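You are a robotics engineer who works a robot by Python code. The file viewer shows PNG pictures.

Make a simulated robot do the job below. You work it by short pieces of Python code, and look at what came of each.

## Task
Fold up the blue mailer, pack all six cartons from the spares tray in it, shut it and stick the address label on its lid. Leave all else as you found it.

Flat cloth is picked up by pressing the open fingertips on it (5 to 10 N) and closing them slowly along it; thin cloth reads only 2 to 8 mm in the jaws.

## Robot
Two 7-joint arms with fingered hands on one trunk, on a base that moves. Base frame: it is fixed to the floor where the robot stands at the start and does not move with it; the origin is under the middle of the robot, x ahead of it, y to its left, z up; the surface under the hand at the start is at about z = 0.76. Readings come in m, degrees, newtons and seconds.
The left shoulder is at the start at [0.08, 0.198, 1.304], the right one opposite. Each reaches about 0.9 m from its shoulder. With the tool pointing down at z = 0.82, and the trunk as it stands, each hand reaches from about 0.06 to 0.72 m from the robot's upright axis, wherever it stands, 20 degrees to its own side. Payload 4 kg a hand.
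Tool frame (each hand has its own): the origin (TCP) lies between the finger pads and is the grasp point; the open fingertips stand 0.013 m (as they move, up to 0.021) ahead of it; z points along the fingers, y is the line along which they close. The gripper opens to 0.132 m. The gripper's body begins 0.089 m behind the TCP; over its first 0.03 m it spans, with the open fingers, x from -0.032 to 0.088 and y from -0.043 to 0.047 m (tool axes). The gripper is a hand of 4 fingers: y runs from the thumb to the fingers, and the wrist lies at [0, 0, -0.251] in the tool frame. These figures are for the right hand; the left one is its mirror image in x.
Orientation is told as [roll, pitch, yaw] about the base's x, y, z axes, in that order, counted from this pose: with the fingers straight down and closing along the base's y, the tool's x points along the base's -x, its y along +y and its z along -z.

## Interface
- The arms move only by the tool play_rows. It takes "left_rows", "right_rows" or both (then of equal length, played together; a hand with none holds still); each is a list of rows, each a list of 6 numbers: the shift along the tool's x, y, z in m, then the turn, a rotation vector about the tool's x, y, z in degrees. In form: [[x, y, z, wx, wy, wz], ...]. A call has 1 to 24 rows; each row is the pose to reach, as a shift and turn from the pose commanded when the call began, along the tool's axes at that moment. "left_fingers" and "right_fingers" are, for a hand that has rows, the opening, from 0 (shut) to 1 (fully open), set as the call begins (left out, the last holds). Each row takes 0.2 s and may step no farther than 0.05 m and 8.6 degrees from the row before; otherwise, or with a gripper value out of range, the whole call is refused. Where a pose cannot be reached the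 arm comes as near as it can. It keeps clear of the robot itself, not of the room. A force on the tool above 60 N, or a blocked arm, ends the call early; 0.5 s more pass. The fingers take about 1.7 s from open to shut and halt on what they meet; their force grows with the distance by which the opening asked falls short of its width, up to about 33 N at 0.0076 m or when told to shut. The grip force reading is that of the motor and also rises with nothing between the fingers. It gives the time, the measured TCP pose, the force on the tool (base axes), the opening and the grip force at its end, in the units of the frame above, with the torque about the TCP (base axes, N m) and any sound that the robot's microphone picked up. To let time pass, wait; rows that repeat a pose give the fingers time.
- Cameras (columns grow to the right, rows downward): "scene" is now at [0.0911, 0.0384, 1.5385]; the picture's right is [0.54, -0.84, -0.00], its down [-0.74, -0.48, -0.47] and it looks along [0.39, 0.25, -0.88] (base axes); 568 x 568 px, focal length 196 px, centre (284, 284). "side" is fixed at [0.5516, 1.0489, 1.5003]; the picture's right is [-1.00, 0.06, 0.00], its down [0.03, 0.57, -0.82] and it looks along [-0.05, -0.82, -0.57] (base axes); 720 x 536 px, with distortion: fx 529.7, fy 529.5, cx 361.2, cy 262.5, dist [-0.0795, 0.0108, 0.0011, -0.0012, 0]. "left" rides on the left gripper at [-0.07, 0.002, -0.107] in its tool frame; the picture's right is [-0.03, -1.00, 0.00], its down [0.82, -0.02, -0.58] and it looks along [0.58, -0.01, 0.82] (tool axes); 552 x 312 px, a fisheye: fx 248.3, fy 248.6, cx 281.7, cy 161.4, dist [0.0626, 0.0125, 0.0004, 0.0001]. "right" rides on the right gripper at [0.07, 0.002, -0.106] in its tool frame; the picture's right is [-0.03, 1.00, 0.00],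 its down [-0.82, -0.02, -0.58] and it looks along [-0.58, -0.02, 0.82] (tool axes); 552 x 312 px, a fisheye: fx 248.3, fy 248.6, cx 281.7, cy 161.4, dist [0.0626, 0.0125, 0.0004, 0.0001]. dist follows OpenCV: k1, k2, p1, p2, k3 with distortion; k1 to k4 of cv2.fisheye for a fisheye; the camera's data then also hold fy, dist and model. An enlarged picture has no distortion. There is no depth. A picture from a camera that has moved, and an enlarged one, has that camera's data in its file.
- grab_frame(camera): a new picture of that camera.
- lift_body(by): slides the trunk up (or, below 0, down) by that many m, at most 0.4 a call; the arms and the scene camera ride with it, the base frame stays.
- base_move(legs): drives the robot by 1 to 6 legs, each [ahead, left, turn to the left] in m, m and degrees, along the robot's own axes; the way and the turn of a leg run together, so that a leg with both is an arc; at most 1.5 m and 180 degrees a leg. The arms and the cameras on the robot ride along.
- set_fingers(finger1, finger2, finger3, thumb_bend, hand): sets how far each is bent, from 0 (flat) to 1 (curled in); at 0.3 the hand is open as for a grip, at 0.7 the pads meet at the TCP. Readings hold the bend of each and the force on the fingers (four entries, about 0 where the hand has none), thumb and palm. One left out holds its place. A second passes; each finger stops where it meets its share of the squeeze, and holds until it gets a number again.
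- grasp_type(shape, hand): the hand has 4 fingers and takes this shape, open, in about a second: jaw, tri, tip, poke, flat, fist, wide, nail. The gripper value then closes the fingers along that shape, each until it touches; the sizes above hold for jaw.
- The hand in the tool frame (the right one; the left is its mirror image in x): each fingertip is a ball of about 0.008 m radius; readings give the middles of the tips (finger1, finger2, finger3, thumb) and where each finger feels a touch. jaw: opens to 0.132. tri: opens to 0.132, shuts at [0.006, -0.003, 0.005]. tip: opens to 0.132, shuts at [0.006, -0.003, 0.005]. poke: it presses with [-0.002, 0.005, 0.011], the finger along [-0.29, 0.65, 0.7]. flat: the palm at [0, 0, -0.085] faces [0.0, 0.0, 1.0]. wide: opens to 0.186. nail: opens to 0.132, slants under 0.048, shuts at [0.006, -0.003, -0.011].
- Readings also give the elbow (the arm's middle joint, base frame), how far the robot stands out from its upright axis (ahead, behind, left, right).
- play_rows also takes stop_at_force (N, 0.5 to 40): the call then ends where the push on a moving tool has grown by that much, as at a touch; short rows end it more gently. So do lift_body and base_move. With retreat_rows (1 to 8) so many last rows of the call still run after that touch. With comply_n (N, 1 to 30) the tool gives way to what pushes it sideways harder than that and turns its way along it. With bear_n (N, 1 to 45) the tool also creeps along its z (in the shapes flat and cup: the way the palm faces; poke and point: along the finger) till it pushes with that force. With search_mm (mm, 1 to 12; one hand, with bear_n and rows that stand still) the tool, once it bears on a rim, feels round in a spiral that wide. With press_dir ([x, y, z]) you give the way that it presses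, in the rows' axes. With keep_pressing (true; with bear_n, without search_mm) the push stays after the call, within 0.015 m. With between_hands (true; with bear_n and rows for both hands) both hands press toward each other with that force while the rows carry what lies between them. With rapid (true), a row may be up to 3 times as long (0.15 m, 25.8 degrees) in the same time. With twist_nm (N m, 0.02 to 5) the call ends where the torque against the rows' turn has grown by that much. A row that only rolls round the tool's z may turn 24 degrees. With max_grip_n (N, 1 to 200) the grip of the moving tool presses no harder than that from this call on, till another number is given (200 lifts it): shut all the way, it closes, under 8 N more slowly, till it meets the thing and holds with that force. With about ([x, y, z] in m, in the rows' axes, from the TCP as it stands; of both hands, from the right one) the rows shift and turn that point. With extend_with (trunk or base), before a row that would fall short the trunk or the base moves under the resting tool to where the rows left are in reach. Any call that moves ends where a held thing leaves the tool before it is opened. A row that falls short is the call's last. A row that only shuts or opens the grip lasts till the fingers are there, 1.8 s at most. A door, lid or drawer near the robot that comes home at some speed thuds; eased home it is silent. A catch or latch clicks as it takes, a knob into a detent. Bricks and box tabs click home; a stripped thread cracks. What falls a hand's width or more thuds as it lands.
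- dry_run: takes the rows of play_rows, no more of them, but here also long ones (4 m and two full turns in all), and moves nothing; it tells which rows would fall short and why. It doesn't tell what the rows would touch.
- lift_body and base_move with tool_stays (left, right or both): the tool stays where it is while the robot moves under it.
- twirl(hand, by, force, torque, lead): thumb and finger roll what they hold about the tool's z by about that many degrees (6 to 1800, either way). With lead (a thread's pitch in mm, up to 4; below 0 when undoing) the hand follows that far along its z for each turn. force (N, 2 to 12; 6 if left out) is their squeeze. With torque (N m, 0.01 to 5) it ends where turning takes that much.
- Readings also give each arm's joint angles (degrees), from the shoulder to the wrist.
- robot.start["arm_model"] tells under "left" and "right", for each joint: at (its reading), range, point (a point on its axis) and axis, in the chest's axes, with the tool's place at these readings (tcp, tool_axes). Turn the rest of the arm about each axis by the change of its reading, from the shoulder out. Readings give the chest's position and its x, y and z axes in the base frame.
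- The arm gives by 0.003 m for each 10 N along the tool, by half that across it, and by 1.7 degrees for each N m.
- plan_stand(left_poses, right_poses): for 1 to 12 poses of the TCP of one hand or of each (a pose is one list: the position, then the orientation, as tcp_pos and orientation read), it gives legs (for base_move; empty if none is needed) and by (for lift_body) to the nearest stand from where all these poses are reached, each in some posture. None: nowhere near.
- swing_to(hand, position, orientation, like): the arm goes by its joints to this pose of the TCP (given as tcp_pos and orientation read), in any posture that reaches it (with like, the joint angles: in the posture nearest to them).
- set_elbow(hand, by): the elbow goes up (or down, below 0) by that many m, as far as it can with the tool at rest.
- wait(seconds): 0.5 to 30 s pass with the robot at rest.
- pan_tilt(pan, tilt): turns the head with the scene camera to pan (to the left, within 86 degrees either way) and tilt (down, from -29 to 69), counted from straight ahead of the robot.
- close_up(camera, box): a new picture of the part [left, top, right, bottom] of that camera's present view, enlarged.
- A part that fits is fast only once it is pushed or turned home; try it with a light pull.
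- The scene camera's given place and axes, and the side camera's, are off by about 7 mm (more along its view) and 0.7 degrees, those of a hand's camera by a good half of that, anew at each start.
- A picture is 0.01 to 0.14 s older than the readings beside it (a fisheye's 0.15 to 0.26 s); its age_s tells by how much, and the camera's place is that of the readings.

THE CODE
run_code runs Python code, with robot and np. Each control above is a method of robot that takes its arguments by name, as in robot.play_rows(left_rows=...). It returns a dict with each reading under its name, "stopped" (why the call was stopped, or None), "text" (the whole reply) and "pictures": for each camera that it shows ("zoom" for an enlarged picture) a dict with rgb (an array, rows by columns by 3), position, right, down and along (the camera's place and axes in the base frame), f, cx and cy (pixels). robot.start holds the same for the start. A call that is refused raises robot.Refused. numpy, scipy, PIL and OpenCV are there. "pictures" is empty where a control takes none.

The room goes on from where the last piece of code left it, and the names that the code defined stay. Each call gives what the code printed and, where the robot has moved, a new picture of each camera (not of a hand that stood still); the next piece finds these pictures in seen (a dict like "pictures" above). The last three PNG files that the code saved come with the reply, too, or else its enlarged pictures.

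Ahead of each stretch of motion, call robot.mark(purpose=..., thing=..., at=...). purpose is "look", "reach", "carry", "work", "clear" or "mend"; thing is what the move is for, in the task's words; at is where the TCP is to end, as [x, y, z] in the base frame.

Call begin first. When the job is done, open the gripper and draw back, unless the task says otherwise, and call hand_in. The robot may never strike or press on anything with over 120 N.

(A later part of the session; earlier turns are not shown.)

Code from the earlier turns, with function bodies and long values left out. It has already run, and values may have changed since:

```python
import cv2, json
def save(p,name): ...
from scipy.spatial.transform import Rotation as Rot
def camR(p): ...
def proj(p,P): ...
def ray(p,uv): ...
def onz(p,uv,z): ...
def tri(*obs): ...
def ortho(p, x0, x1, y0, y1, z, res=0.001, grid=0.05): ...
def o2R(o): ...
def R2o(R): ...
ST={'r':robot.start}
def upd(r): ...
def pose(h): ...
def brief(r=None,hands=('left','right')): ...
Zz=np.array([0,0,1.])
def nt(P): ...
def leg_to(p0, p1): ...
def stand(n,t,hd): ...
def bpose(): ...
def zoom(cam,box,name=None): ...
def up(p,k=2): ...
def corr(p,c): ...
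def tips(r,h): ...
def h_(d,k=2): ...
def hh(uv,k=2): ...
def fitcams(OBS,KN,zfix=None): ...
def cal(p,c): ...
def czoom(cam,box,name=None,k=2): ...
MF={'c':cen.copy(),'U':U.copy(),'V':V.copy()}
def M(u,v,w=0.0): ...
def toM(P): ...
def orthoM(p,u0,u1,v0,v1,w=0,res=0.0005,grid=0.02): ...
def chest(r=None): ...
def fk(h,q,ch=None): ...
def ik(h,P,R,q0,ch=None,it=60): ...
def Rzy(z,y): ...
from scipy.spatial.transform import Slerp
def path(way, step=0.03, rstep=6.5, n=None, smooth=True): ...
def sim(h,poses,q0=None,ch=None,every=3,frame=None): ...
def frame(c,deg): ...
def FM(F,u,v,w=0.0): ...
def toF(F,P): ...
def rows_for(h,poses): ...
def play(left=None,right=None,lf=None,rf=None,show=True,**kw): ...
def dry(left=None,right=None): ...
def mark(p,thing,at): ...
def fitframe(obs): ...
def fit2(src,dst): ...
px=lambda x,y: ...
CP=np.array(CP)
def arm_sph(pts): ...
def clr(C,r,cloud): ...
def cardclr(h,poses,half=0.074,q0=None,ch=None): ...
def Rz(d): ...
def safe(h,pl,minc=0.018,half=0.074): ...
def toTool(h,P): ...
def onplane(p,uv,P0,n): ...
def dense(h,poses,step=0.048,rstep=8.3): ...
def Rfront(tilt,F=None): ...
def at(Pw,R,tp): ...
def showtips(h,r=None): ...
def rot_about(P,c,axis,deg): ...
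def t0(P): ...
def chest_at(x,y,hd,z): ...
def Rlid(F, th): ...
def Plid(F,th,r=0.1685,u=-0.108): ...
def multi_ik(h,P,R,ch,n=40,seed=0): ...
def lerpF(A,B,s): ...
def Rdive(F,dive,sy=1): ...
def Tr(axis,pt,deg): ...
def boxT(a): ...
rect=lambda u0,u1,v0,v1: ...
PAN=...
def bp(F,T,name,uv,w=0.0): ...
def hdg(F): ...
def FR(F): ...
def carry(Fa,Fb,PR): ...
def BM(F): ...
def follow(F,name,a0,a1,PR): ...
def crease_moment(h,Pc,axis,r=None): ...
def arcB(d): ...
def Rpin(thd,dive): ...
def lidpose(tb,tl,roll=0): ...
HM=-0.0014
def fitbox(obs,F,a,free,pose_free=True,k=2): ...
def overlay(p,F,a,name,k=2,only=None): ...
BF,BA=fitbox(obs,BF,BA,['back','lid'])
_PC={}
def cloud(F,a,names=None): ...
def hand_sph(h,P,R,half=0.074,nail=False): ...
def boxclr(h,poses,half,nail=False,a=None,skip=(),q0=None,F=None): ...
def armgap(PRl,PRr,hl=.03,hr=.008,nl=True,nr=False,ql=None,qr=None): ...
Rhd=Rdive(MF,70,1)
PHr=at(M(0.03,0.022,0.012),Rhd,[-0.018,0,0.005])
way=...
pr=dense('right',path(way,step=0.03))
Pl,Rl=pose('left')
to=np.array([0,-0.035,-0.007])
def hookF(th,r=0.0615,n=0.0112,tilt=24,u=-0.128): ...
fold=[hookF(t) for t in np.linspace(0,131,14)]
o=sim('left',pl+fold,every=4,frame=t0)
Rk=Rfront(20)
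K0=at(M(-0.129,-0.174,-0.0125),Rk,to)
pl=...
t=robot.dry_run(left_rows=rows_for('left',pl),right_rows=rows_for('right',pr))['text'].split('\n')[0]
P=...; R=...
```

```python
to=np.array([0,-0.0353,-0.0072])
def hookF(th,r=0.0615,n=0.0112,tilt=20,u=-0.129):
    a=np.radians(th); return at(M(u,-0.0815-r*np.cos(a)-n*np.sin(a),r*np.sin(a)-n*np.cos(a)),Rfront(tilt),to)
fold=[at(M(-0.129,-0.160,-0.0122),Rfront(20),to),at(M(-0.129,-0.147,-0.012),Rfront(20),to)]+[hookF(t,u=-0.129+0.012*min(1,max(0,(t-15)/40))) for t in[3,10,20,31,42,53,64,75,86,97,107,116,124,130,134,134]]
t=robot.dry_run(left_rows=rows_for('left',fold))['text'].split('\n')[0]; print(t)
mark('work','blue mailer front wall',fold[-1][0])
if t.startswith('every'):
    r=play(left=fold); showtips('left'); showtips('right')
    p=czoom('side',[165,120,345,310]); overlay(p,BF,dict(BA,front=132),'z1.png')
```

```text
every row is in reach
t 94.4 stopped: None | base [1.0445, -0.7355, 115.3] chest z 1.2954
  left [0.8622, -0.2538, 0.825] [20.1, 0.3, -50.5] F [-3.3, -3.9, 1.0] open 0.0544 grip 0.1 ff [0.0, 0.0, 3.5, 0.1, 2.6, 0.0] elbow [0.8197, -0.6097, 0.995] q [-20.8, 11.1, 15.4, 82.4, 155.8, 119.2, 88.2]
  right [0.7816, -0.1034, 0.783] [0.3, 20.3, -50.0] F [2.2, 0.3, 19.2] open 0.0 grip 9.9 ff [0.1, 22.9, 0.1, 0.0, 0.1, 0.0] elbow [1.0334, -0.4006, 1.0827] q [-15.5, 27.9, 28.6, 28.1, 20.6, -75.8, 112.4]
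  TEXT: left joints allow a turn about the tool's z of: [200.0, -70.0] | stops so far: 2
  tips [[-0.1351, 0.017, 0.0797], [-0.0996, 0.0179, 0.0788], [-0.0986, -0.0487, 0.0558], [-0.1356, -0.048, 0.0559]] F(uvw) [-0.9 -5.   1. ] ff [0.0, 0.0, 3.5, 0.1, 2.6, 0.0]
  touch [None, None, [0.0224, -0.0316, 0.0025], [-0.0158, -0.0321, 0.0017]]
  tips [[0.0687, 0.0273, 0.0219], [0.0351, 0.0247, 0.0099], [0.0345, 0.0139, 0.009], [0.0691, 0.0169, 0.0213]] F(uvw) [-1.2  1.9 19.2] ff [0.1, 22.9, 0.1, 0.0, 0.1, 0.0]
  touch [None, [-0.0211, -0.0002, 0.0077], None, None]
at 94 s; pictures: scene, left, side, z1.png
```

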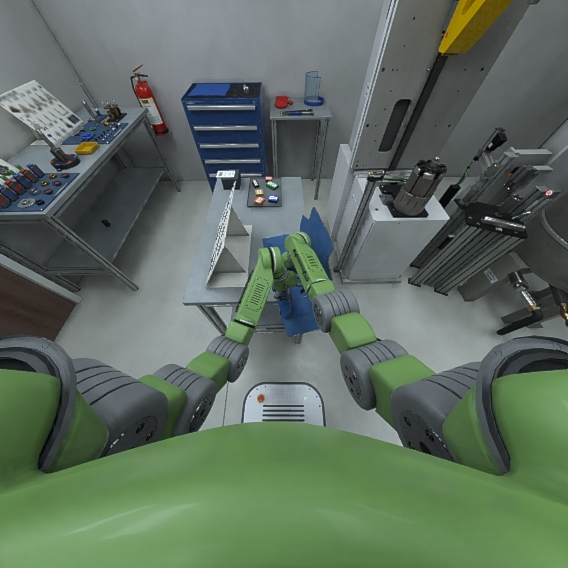

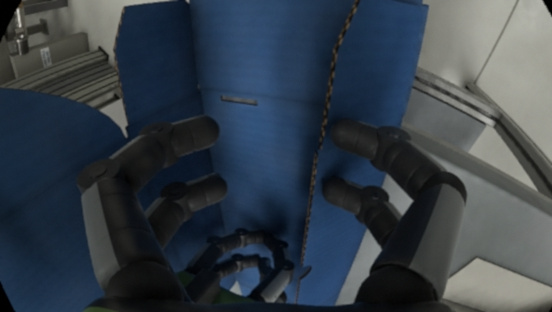

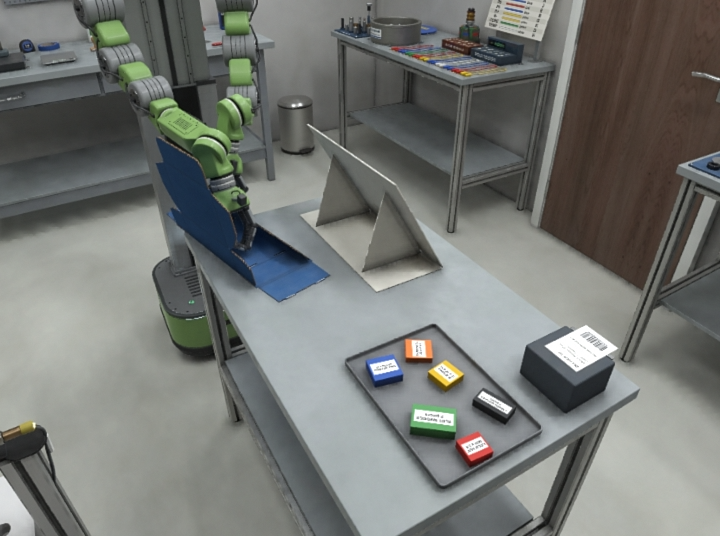

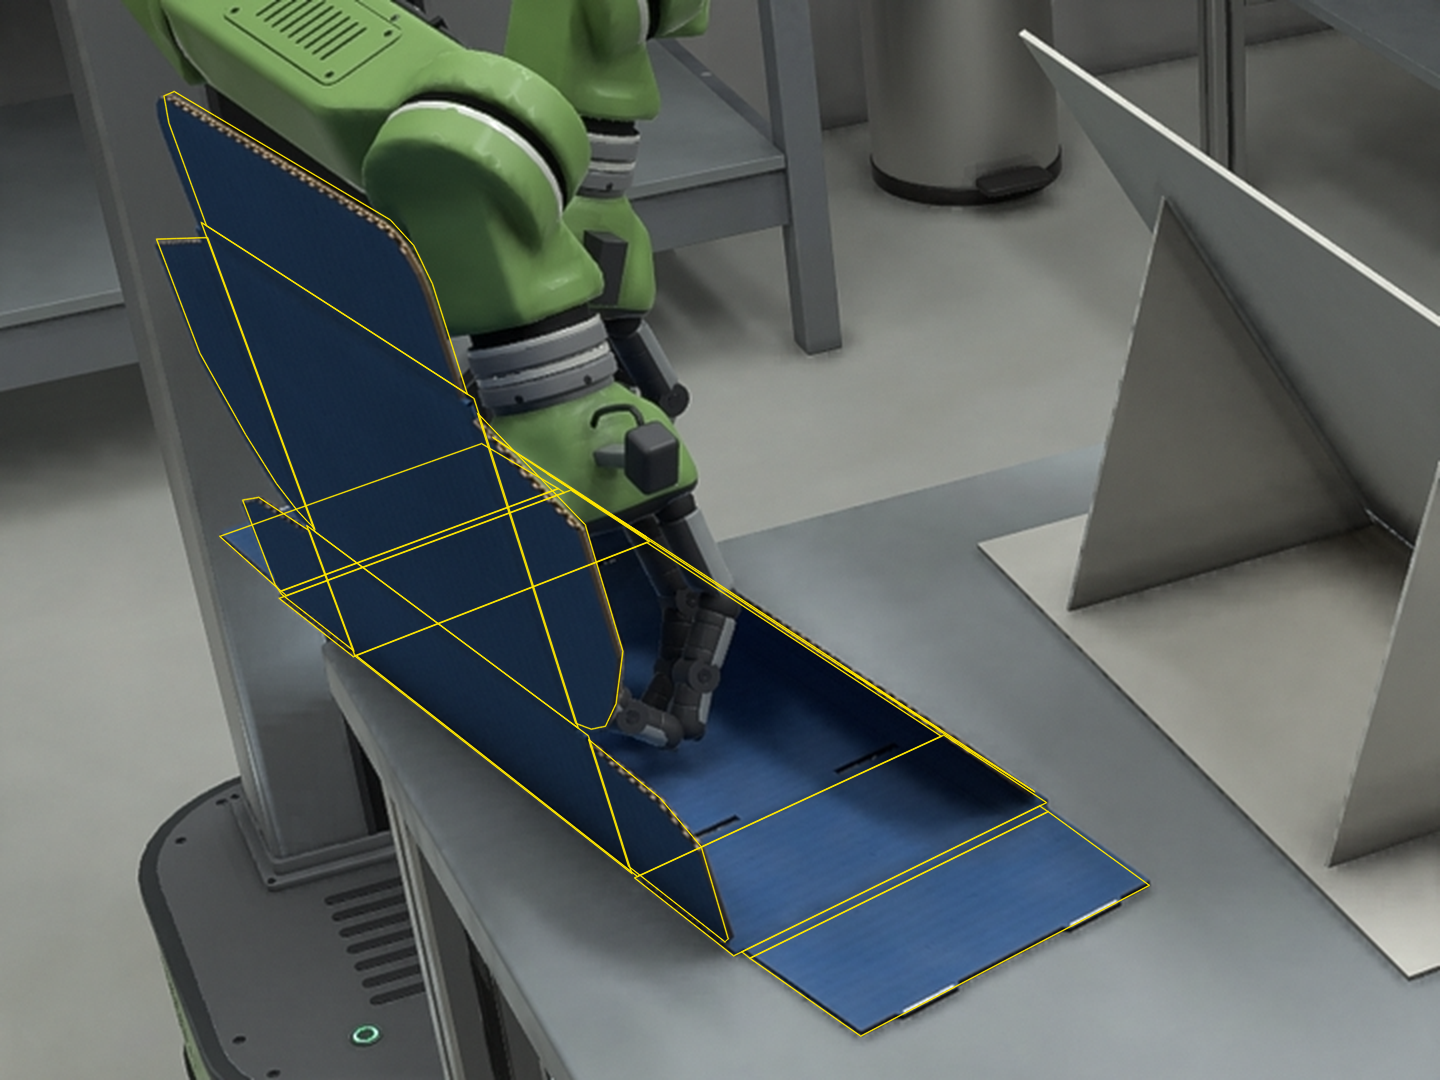

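```python
back=[hookF(t,u=-0.117) for t in[124,112,100,88,78,72]]
mark('clear','blue mailer front wall',back[-1][0])
r=play(left=back); showtips('left')
p=czoom('side',[215,190,345,310],'z1.png'); pl2=cal(robot.grab_frame(camera='left')['pictures']['left'],'left'); up(pl2).save('z2.png'); pr2=cal(robot.grab_frame(camera='right')['pictures']['right'],'right'); overlay(pr2,BF,dict(BA,front=85),'z3.png')
```

```text
t 96.6 stopped: None | base [1.0445, -0.7355, 115.3] chest z 1.2954
  left [0.8172, -0.2915, 0.8202] [20.0, -0.3, -50.5] F [-0.1, 0.1, 0.6] open 0.0544 grip 0.1 ff [0.1, 0.0, 0.1, 0.0, 0.0, 0.0] elbow [0.8106, -0.6375, 0.9841] q [-13.8, 4.6, 18.0, 87.6, 154.3, 124.7, 79.1]
  right [0.7817, -0.1034, 0.783] [0.1, 20.3, -50.2] F [2.0, 0.3, 19.5] open 0.0 grip 10.1 ff [0.0, 0.0, 0.1, 0.1, 0.0, 0.0] elbow [1.0334, -0.4006, 1.0827] q [-15.6, 27.9, 28.6, 28.1, 20.7, -75.8, 112.5]
  TEXT: left joints allow a turn about the tool's z of: [250.0, -90.0] | stops so far: 2
  tips [[-0.1353, -0.0416, 0.075], [-0.0998, -0.0408, 0.0737], [-0.0989, -0.1074, 0.0509], [-0.1357, -0.1066, 0.0501]] F(uvw) [ 0.1 -0.   0.6] ff [0.1, 0.0, 0.1, 0.0, 0.0, 0.0]
at 97 s; pictures: scene, left, side, z1.png, z2.png, z3.png
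```

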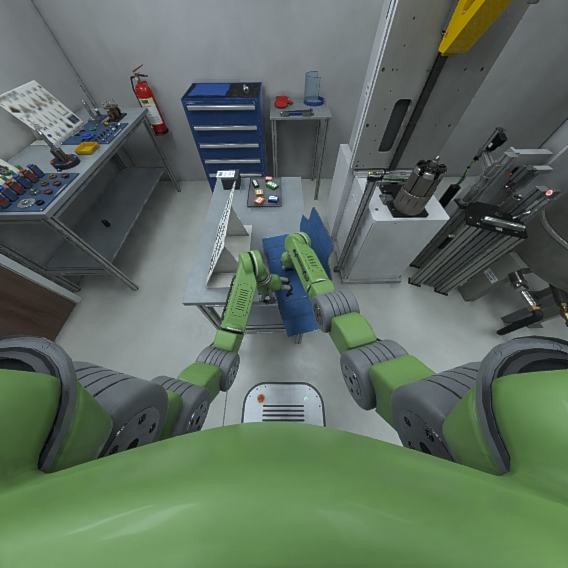

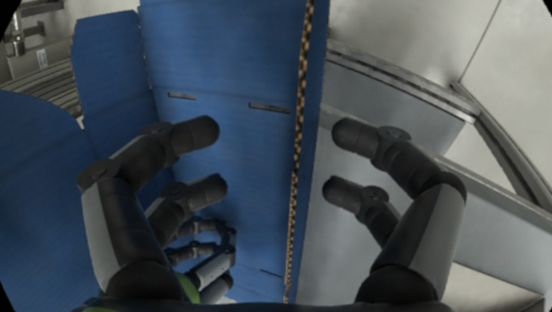

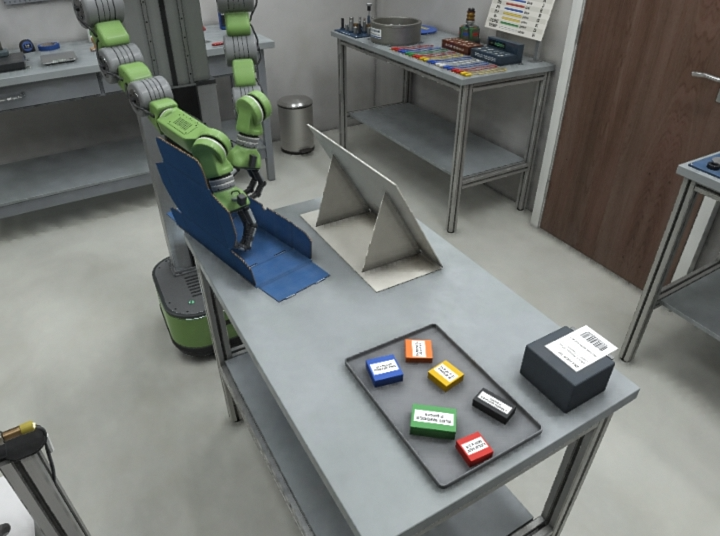

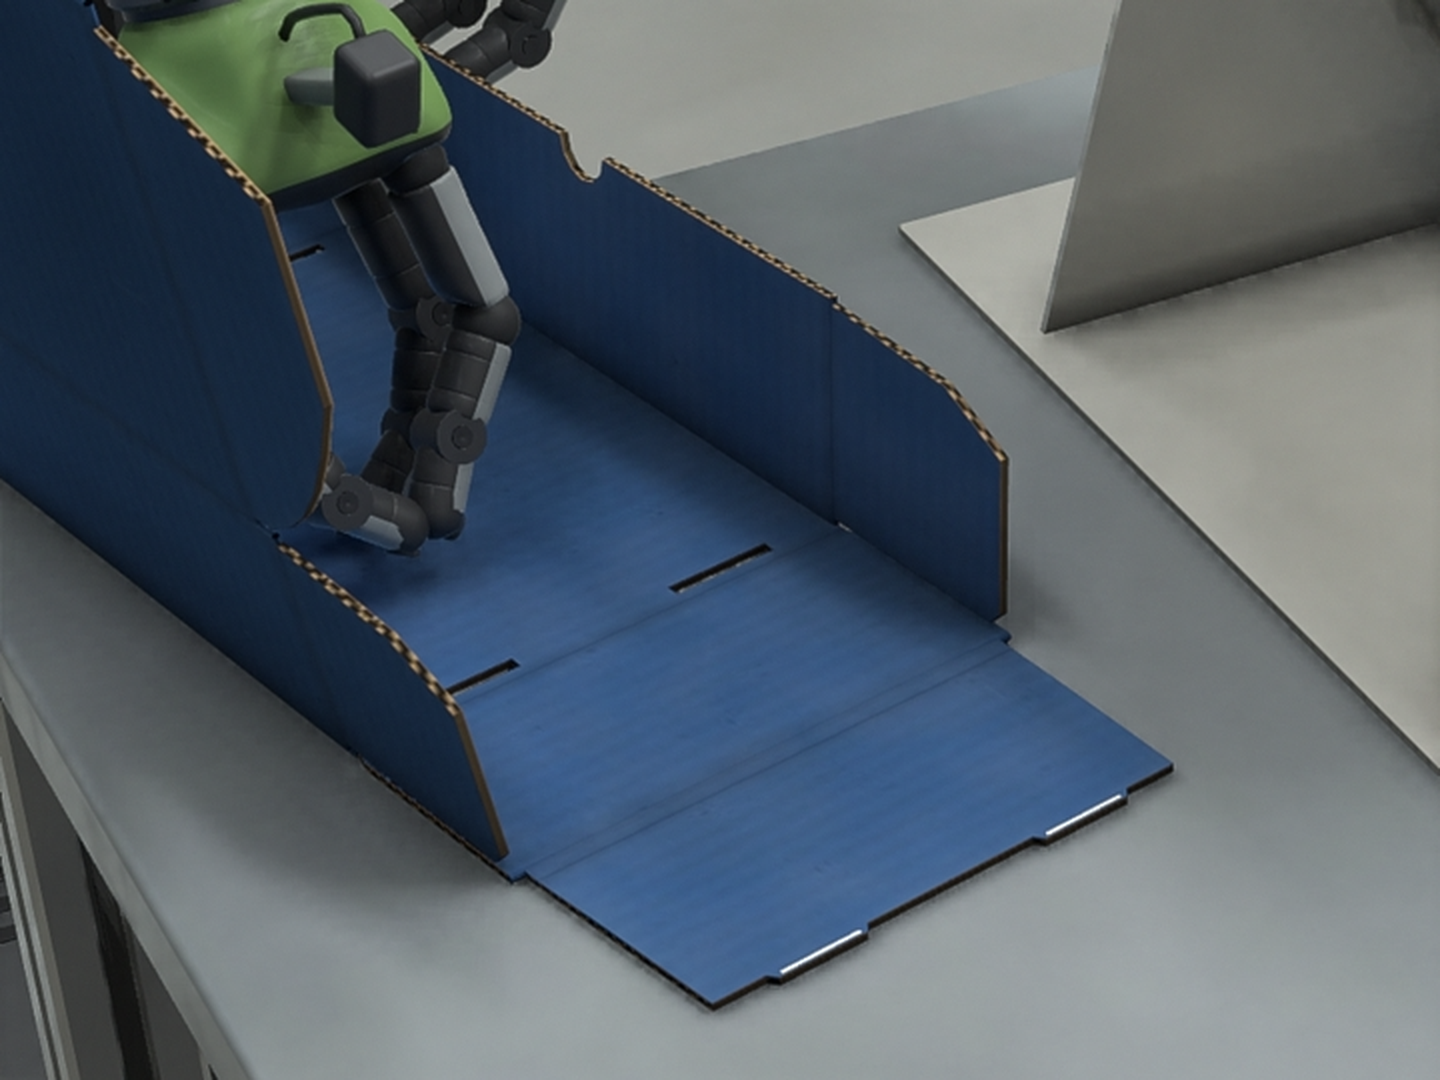

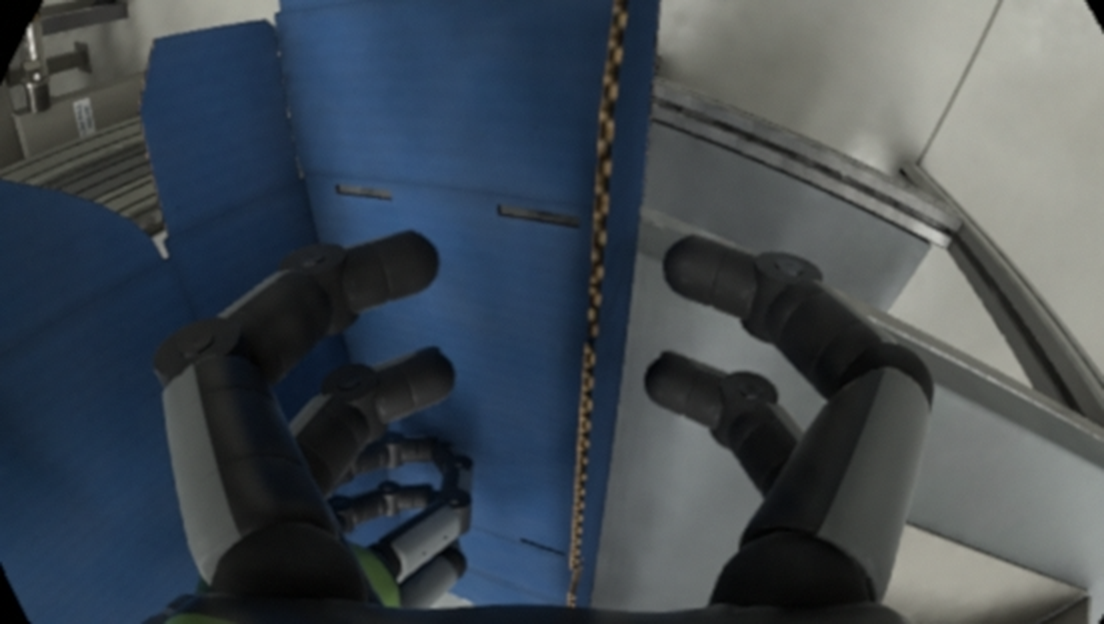

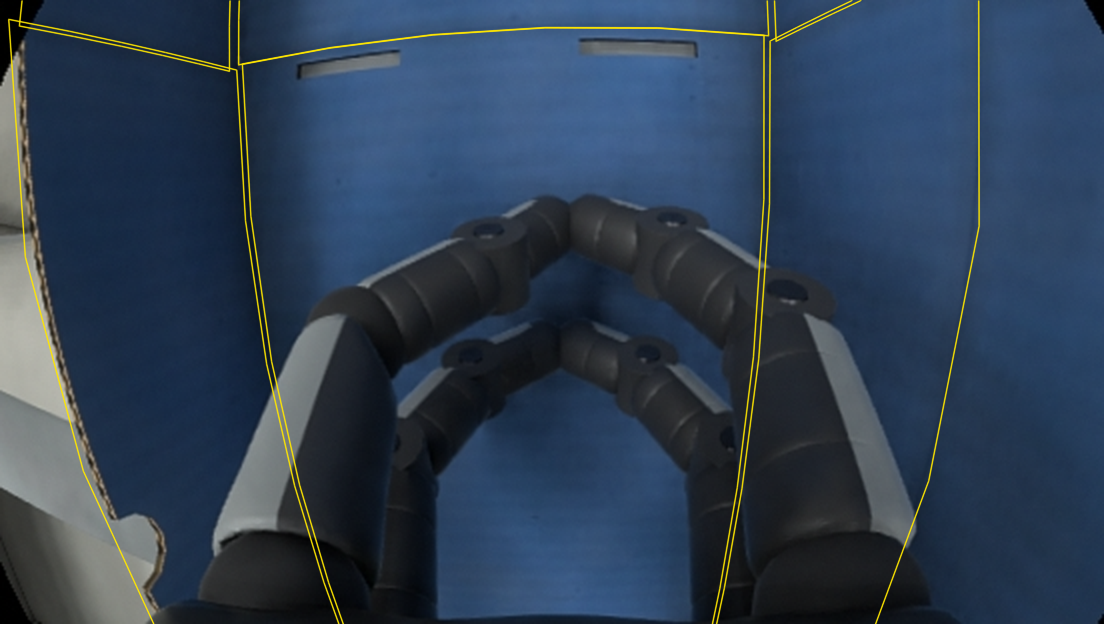

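```python
obs=[(p,(720,568),'base',(.1192,-.0431),0),(p,(714,1003),'CL',(.2806,.0757),0),(p,(1172,765),'CL',(.2806,-.0757),0),(p,(1002,458),'eFL',(.2,-.139)),(p,(835,297),'front',(.123,-.157)),(p,(456,708),'eBL',(.2,.139)),(p,(266,203),'dL',(.181,.287)),(p,(328,407),'dL',(.181,.228)),(p,(274,536),'back',(.123,.157))]
BF,BA=fitbox(obs,BF,dict(BA,front=87),['front','back']); MF.update(BF)
def stand_box(au,av,alpha): P=M(au,av); return (P[0],P[1],hdg(MF)-alpha)
SR=stand_box(-0.567,-0.348,52); print(SR,t0([SR[0],SR[1],0]))
chR=chest_at(*SR,1.295)
def Rside(dive,s=1):   # s=1: near (R) side, hand points along +u; y = inner/upper pair
    a=np.radians(dive); return Rzy(s*np.cos(a)*MF['U']-np.sin(a)*Zz,s*np.sin(a)*MF['U']+np.cos(a)*Zz)
def sw(s,w,side=-1,v=0.0): return M(side*(0.125-s),v,w)
half=0.0505
def pushR(s,w,dive,hf=half): return at(sw(s,w),Rside(dive),[0,hf,0.005])
ears=[(M(-0.27,0,0.07),Rdive(MF,45)),(M(-0.19,0,0.04),Rdive(MF,45)),(M(-0.10,0,0.04),Rdive(MF,45)),(M(-0.24,0,0.07),Rdive(MF,45))]
side=[pushR(-0.19,0.01,42),pushR(-0.17,-0.03,40),pushR(-0.135,-0.025,40),pushR(-0.115,0.06,48),pushR(-0.06,0.118,58),pushR(0.01,0.135,66),pushR(0.055,0.115,70),pushR(0.062,0.088,70,.04),pushR(0.05,0.045,80,.032),pushR(0.018,0.03,85,.016)]
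PLh=at(M(0.065,-0.02,0.009),Rzy(-Zz,-MF['U']),[0,0,-0.011])
def fullsim(h,way,q0,ch):
    qq=np.array(q0,float); res=[]
    for a,b in zip(way[:-1],way[1:]):
        o=sim(h,path([a,b],step=0.02,rstep=5),q0=qq,ch=ch,every=0); qq=o[-1][0]; res.append((qq,o[-1][2],max(x[1] for x in o)))
    return res
def gap2(PRl,ptsl,PRr,ptsr,hl,hr,nl,nr):
    A=[np.concatenate(x) for x in zip(hand_sph('left',*PRl,hl,nl),arm_sph(ptsl))]; B=[np.concatenate(x) for x in zip(hand_sph('right',*PRr,hr,nr),arm_sph(ptsr))]
    return (np.linalg.norm(A[0][:,None]-B[0][None],axis=2)-A[1][:,None]-B[1][None]).min()
ql,e=ik('left',*PLh,[25,15,20,60,140,120,0],chR); ptsl=fk('left',ql,chR)[2]; print('left',np.round(ql),e,'card',clr(*arm_sph(ptsl),CP))
mid=(M(-0.12,0.01,0.12),Rdive(MF,55)); qm,e=ik('right',*mid,[-35,10,30,60,30,-80,110],chR); print(np.round(qm),e)
way=[mid]+ears+side
for PR,(q,pts,e) in zip(way[1:],fullsim('right',way,qm,chR)):
    cl=cloud(BF,BA,['lid','dR','tuck']); C,rr=hand_sph('right',*PR,0.05)
    print(np.round(q).astype(int),'err %.3f'%e,'gap %.3f'%gap2(PLh,ptsl,PR,pts,.016,.05,True,False),'lid %.3f'%min(clr(C,rr,c) for c in cl.values()))
```

```text
centre(M0) [-0.1807  0.0255] hdg 129.8 {'front': np.float64(87.1), 'back': np.float64(82.0)} res mm [0.8 1.1 0.7 1.  1.3 0.9 0.7 1.3 0.4]
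(np.float64(0.8924776130248583), np.float64(-0.8128019028341357), np.float64(77.7799949144742)) [-0.82065888 -0.15626108 -0.7635    ]
left [ 10.  53.  -3.  27. 153.  92.  15.] 4.2901185471262204e-05 card 0.09139205762020064
[-29.   3.  37.  69.  40. -92.  95.] 5.166293427363575e-06
[-16 -28  34  96  49 -77  73] err 0.000 gap 0.212 lid 0.101
[-24 -14  29  81  42 -68  75] err 0.000 gap 0.169 lid 0.059
[-30   3  25  66  36 -62  78] err 0.000 gap 0.080 lid 0.031
[-20 -24  34  92  46 -76  76] err 0.000 gap 0.197 lid 0.077
[ -2 -29  14  99  61 -67 -47] err 0.000 gap 0.313 lid 0.193
[ -5 -22   9  89  64 -57 -56] err 0.000 gap 0.300 lid 0.201
[-11 -19  10  87  59 -53 -50] err 0.000 gap 0.264 lid 0.173
[-16 -23  23  98  47 -76 -19] err 0.000 gap 0.236 lid 0.116
[ -24  -13   34   92   46 -101    6] err 0.000 gap 0.167 lid 0.076
[ -30    4   35   75   45 -112   17] err 0.000 gap 0.106 lid 0.062
[ -33   17   29   62   41 -108   16] err 0.000 gap 0.078 lid 0.056
[ -34   22   24   57   37 -101   13] err 0.000 gap 0.064 lid 0.053
[ -35   32   17   44   34 -101   14] err 0.000 gap 0.054 lid 0.048
[ -35   34   16   41   34 -104   16] err 0.000 gap 0.058 lid 0.047
at 97 s; pictures: none, as the robot has not moved
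```

```python
Pl,Rl=pose('left'); P,R=pose('right')
Lw=(M(-0.10,-0.125,0.125),Rz(-15)@Rfront(8))
pl=path([(Pl,Rl),(Pl+[0,0,0.045]-0.012*MF['V'],Rfront(15)),Lw],n=7)
pr=path([(P,R),(P+[0,0,0.04]-0.025*MF['U'],Rdive(MF,66)),mid],n=7)
boxclr('left',pl,0.035,True); boxclr('right',pr,0.008); print([round(armgap(a,b,.035),3) for a,b in zip(pl,pr)])
t=robot.dry_run(left_rows=rows_for('left',pl),right_rows=rows_for('right',pr))['text'].split('\n')[0]; print(t)
if t.startswith('every'):
    mark('clear','blue mailer',mid[0])
    r=play(left=pl,right=pr)
    mark('reach','blue mailer near ears',mid[0])
    r=upd(robot.base_move(legs=[leg_to(bpose(),SR)],tool_stays='both')); brief(); print(SR)
```

```text
front17 front27 front37 front48 front53 front55 front55 | q [-12   3  39  75 122 156  39] err 0.000
back25 lid28 lid31 lid34 lid38 dR41 dR45 | q [-18 -36  65  79  23 -87 119] err 0.000
[np.float64(0.052), np.float64(0.036), np.float64(0.017), np.float64(0.006), np.float64(0.014), np.float64(0.016), np.float64(0.031)]
every row is in reach
t 99.1 stopped: None | base [1.0445, -0.7355, 115.3] chest z 1.2959
  left [0.7648, -0.3129, 0.8913] [8.1, 0.2, -65.0] F [0.0, -0.3, 0.4] open 0.0544 grip 0.0 ff [0.1, 0.1, 0.1, 0.0, 0.0, 0.0] elbow [0.8007, -0.6086, 1.0317] q [-12.1, 0.4, 42.9, 74.4, 122.2, 155.4, 39.3]
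  right [0.882, -0.2422, 0.8731] [0.1, 34.7, -50.1] F [-0.8, 0.0, 0.0] open 0.0 grip 9.7 ff [0.1, 0.0, 0.0, 0.0, 0.0, 0.1] elbow [1.1801, -0.5724, 1.0252] q [-18.1, -36.2, 62.9, 80.0, 22.6, -85.5, 118.3]
  TEXT: left joints allow a turn about the tool's z of: [230.0, -140.0] | right joints allow a turn about the tool's z of: [50.0, -290.0] | stops so far: 2
t 105.3 stopped: None | base [0.8883, -0.8125, 77.5] chest z 1.2957
  left [0.7638, -0.3086, 0.8896] [8.2, -0.2, -65.6] F [-0.4, -0.1, -0.2] open 0.0544 grip 0.0 ff [0.0, 0.0, 0.0, 0.1, 0.0, 0.0] elbow [0.7157, -0.6069, 1.0117] q [9.8, -12.7, 45.8, 88.2, 116.7, 161.1, 49.9]
  right [0.8829, -0.2407, 0.873] [-0.3, 34.5, -50.8] F [-0.1, -0.5, 0.2] open 0.0 grip 10.1 ff [0.0, 0.1, 0.0, 0.0, 0.0, 0.0] elbow [1.0587, -0.6468, 1.0461] q [-28.9, -4.6, 54.0, 53.6, 38.3, -84.4, 90.4]
(np.float64(0.8924776130248583), np.float64(-0.8128019028341357), np.float64(77.7799949144742))
at 105 s; pictures: scene, right, left, side
```

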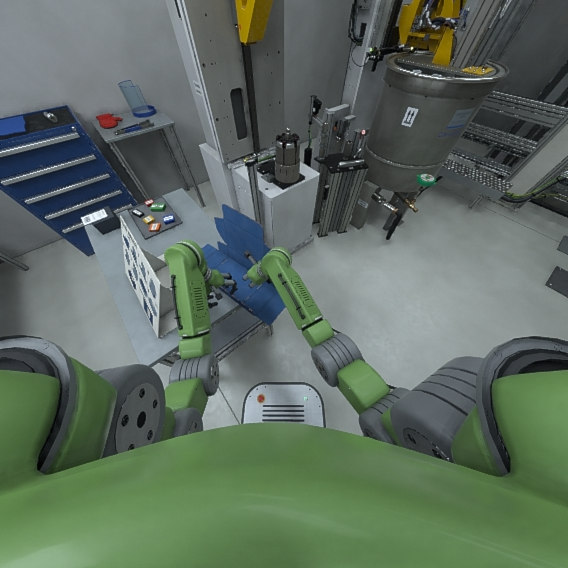

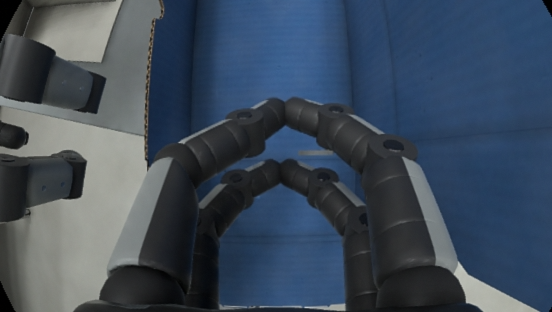

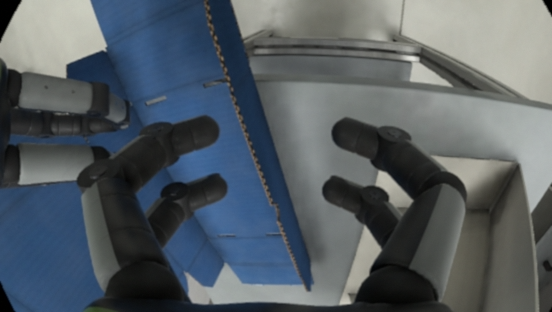

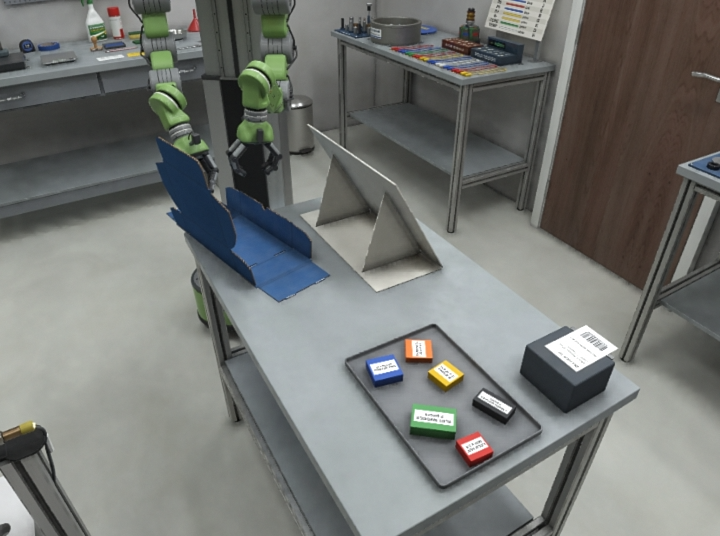

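```python
import inspect, time
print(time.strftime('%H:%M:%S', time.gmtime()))
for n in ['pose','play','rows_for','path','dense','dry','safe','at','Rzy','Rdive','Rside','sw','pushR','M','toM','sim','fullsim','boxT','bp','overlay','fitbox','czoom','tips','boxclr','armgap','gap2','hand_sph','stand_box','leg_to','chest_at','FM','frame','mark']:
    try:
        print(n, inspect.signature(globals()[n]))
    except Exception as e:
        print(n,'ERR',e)
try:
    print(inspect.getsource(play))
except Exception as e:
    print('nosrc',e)
print(BF,BA)
print(ears if 'ears' in globals() else None)
czoom('side',[165,120,345,310],'a')
p=robot.grab_frame(camera='scene')
```

```text
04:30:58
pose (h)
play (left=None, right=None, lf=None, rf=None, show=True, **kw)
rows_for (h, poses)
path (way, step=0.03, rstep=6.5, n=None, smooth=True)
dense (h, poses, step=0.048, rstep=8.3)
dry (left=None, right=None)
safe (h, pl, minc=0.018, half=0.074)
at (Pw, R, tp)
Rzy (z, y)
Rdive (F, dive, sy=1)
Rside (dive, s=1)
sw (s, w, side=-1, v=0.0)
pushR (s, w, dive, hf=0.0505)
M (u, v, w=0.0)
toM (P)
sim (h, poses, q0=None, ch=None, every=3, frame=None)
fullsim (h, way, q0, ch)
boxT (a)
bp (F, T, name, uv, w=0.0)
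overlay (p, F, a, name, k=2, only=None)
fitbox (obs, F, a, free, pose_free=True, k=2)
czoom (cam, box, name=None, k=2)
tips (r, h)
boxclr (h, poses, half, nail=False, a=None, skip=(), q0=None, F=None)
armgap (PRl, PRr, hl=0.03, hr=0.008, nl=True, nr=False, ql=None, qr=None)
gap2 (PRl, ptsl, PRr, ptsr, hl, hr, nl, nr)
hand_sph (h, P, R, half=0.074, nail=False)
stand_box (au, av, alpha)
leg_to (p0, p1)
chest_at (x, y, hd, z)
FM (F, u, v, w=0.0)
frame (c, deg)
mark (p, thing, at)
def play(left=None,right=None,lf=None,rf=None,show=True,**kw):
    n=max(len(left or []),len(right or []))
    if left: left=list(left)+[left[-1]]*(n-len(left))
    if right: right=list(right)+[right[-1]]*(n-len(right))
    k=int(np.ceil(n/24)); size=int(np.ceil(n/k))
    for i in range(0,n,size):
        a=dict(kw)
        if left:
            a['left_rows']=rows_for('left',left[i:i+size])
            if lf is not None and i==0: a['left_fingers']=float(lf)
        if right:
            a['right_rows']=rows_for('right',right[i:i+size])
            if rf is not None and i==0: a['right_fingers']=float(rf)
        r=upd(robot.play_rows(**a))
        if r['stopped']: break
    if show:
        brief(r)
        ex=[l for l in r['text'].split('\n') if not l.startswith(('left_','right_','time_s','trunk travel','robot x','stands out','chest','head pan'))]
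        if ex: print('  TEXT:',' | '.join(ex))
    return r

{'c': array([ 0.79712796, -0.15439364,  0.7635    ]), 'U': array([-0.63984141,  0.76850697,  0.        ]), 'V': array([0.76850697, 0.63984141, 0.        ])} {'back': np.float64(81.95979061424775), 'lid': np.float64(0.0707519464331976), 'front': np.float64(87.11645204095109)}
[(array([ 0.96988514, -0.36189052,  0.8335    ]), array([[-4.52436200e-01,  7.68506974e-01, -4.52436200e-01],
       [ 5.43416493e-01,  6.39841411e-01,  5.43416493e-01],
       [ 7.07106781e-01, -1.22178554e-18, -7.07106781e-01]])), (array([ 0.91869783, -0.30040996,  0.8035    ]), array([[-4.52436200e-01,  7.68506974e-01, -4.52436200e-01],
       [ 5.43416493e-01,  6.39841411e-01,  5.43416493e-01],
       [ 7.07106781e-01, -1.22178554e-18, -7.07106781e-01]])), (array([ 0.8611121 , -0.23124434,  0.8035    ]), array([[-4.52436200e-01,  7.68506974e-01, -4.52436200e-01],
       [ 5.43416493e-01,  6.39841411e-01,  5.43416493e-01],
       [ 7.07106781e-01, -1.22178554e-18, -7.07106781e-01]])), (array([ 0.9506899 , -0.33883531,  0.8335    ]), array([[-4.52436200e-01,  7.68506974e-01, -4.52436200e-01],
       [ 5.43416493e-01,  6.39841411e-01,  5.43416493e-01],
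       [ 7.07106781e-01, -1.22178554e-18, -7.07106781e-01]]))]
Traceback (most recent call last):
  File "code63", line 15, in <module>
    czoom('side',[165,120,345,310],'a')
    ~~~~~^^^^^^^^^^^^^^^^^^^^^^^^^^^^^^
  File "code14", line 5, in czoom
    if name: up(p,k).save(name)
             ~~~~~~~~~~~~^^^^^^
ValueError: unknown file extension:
at 105 s; pictures: 180_zoom.png
```

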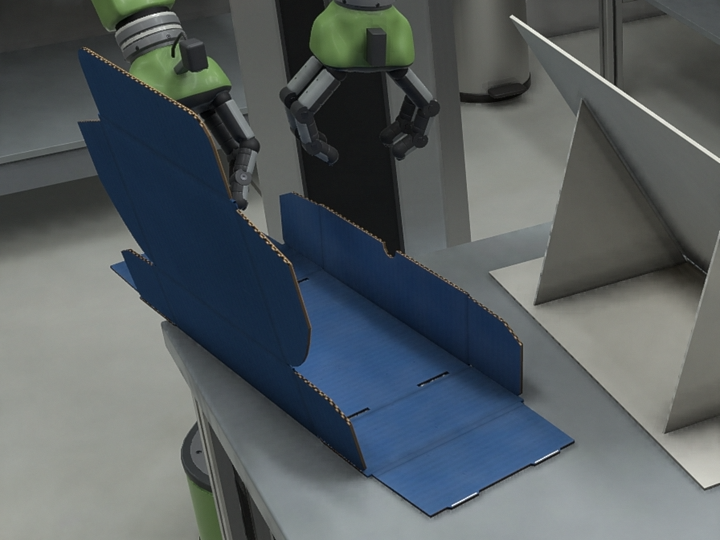

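```python
p=robot.grab_frame(camera='scene')
ps=czoom('side',[0,0,720,536],'side.png')
pc=czoom('scene',[134,134,434,434],'scene.png')
print([ (toM(P).round(3)) for P,R in side]); print(toM(PLh[0]) if isinstance(PLh,tuple) else PLh)
```

```text
[array([-0.353,  0.   , -0.024]), array([-0.331,  0.   , -0.065]), array([-0.296,  0.   , -0.06 ]), array([-0.281,  0.   ,  0.03 ]), array([-0.23 , -0.   ,  0.095]), array([-0.163,  0.   ,  0.119]), array([-0.119, -0.   ,  0.102]), array([-0.102,  0.   ,  0.079]), array([-0.107,  0.   ,  0.044]), array([-0.123,  0.   ,  0.034])]
[ 0.065 -0.02  -0.002]
at 105 s; pictures: side.png, scene.png
```

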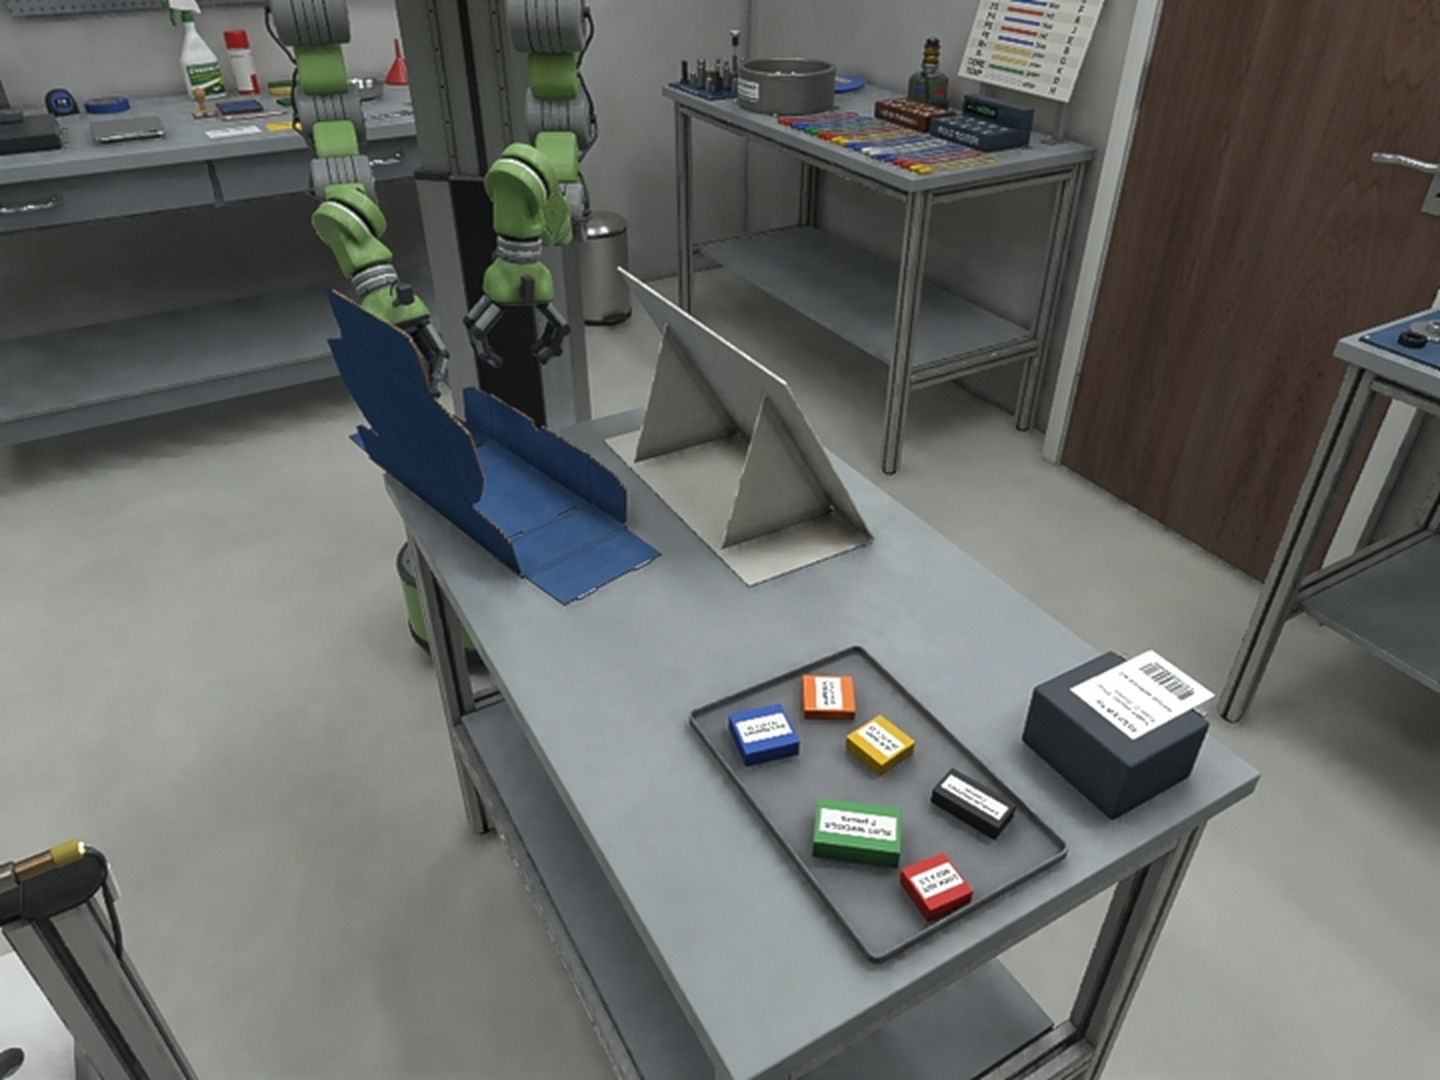

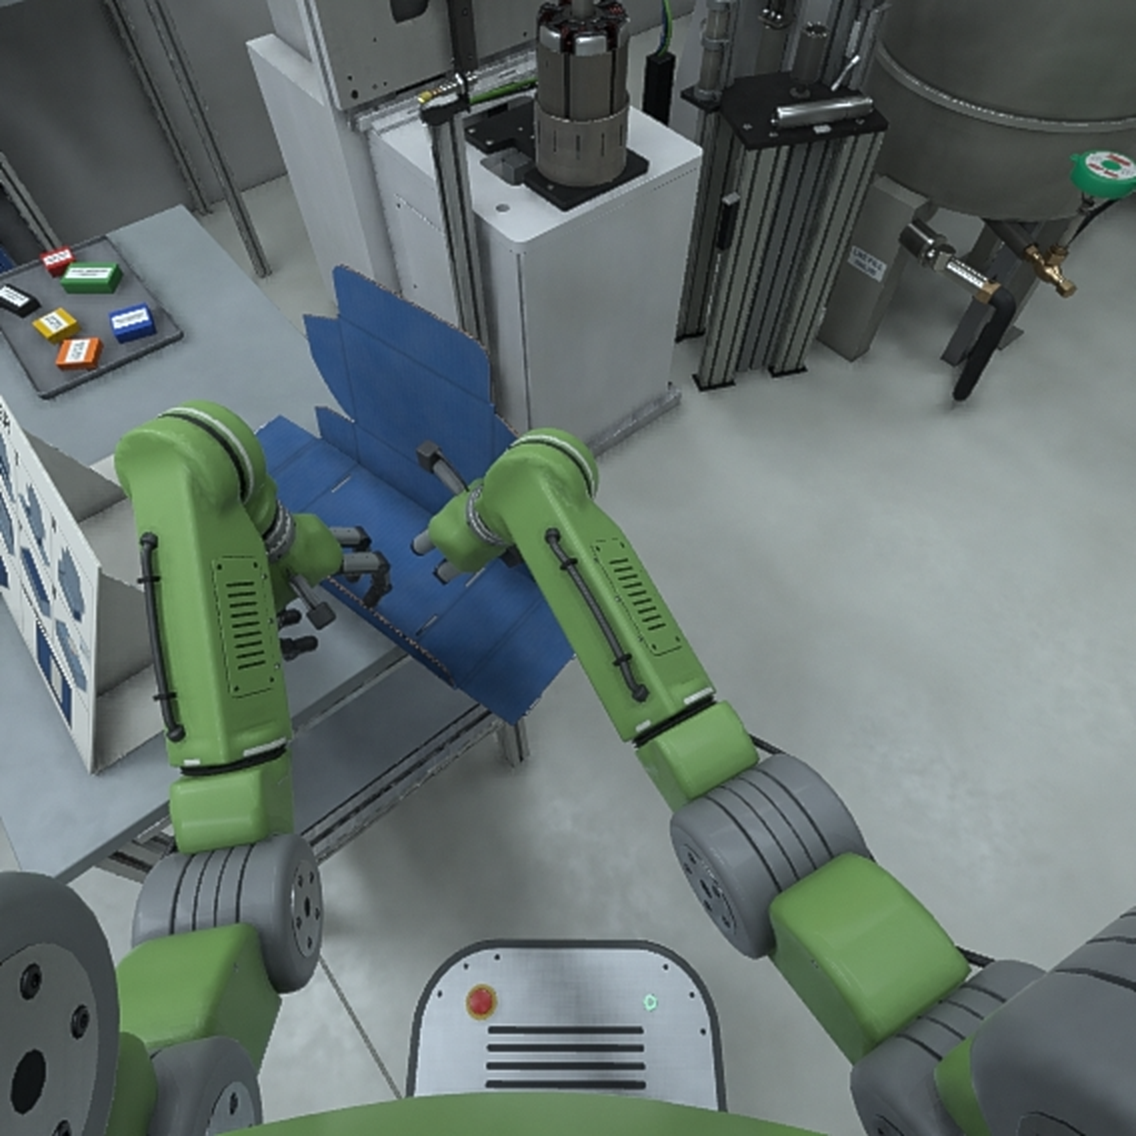

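```python
print(MF, half)
print([(toM(P).round(3).tolist()) for P,R in ears])
print(R2o(PLh[1]))
print(ST['r']['text'])
```

```text
{'c': array([ 0.79712796, -0.15439364,  0.7635    ]), 'U': array([-0.63984141,  0.76850697,  0.        ]), 'V': array([0.76850697, 0.63984141, 0.        ])} 0.0505
[[-0.27, -0.0, 0.07], [-0.19, -0.0, 0.04], [-0.1, 0.0, 0.04], [-0.24, -0.0, 0.07]]
[   0.            0.         -140.22000509]
time_s: 105.3
left_tcp_pos: [0.7638, -0.3086, 0.8896]
left_orientation: [8.2, -0.2, -65.6]
left_wrist_force: [-0.4, -0.1, -0.2]
left_ft_torque: [0.0, 0.0, 0.03]
left_opening: 0.0544
left_grasp_force: 0.0
left_shape: nail
left_bend: [0.56, 0.56, 0.56, 0.4]
left_finger forces: [0.0, 0.0, 0.0, 0.1, 0.0, 0.0]
left_fingertips: [[-0.0178, 0.0346, -0.0068], [0.0177, 0.0349, -0.0055], [0.0185, -0.0355, -0.0068], [-0.0183, -0.035, -0.0056]]
left_joint angles: [9.8, -12.7, 45.8, 88.2, 116.7, 161.1, 49.9]
left_elbow: [0.7157, -0.6069, 1.0117]
right_tcp_pos: [0.8829, -0.2407, 0.873]
right_orientation: [-0.3, 34.5, -50.8]
right_wrist_force: [-0.1, -0.5, 0.2]
right_ft_torque: [0.0, -0.02, -0.02]
right_opening: 0.0
right_grasp_force: 10.1
right_shape: jaw
right_bend: [0.7, 0.72, 0.71, 0.7]
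right_finger forces: [0.0, 0.1, 0.0, 0.0, 0.0, 0.0]
right_fingertips: [[0.0183, 0.0066, 0.0042], [-0.0183, 0.004, 0.0051], [-0.0173, -0.0073, 0.0046], [0.0185, -0.0038, 0.0049]]
right_joint angles: [-28.9, -4.6, 54.0, 53.6, 38.3, -84.4, 90.4]
right_elbow: [1.0587, -0.6468, 1.0461]
trunk travel left (down, up): [-0.706, 0.134]
robot x, y, heading: [0.8883, -0.8125, 77.5]
stands out: [0.599, 0.275, 0.314, 0.289]
chest position: [0.886, -0.8076, 1.2957]
chest axes: [[0.2219, 0.9751, -0.002], [-0.9751, 0.2219, -0.0006], [-0.0002, 0.0021, 1.0]]
head pan, tilt: [0.0, 58.1]
stops so far: 2
at 105 s; pictures: none, as the robot has not moved
```

```python
MF.update(BF)
R45=Rdive(MF,45)
e0=(M(-0.262,0.0025,0.075),R45)
Lw=[pose('left'),(M(-0.02,-0.075,0.125),Slerp([0,1],Rot.from_matrix([pose('left')[1],PLh[1]]))(0.6).as_matrix()),(M(0.055,-0.022,0.085),PLh[1]),(M(0.065,-0.02,0.012),PLh[1])]
pl=path(Lw,n=16)
pr=path([pose('right'),(M(-0.20,0.0,0.11),Rdive(MF,50)),e0],n=8)
pr+= [pr[-1]]*8
ol=boxclr('left',pl,np.linspace(0.035,0.016,16),nail=True)
orr=boxclr('right',pr,0.008)
print([round(gap2(a,x[2],b,y[2],0.03,0.008,True,False),3) for a,x,b,y in zip(pl,ol,pr,orr)])
print(safe('left',pl,half=0.03)); dry(left=pl,right=pr)
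```

```text
front56 front56 front55 front54 front52 front49 front49 front51 front46 front42 front40 front41 front42 front40 front39 base14 | q [ 10  46   5  32 150  99  12] err 0.000
dR47 dR53 dR55 dR61 dR70 CR77 CR65 CR52 CR52 CR52 CR52 CR52 CR52 CR52 CR52 CR52 | q [-16 -38  54  81  49 -73  68] err 0.000
[np.float64(0.039), np.float64(0.049), np.float64(0.066), np.float64(0.085), np.float64(0.106), np.float64(0.129), np.float64(0.154), np.float64(0.181), np.float64(0.19), np.float64(0.2), np.float64(0.206), np.float64(0.205), np.float64(0.204), np.float64(0.204), np.float64(0.204), np.float64(0.205)]
card clearance 0.099 every row is in reach
True
every row is in reach
left fingertips at the last pose, as now bent (base frame): [[0.749, -0.156, 0.783], [0.776, -0.133, 0.782], [0.732, -0.08, 0.783], [0.704, -0.103, 0.782]]
right fingertips at the last pose, as now bent (base frame): [[0.962, -0.336, 0.847], [0.976, -0.358, 0.822], [0.968, -0.365, 0.822], [0.954, -0.343, 0.847]]
at 105 s; pictures: scene, side
```

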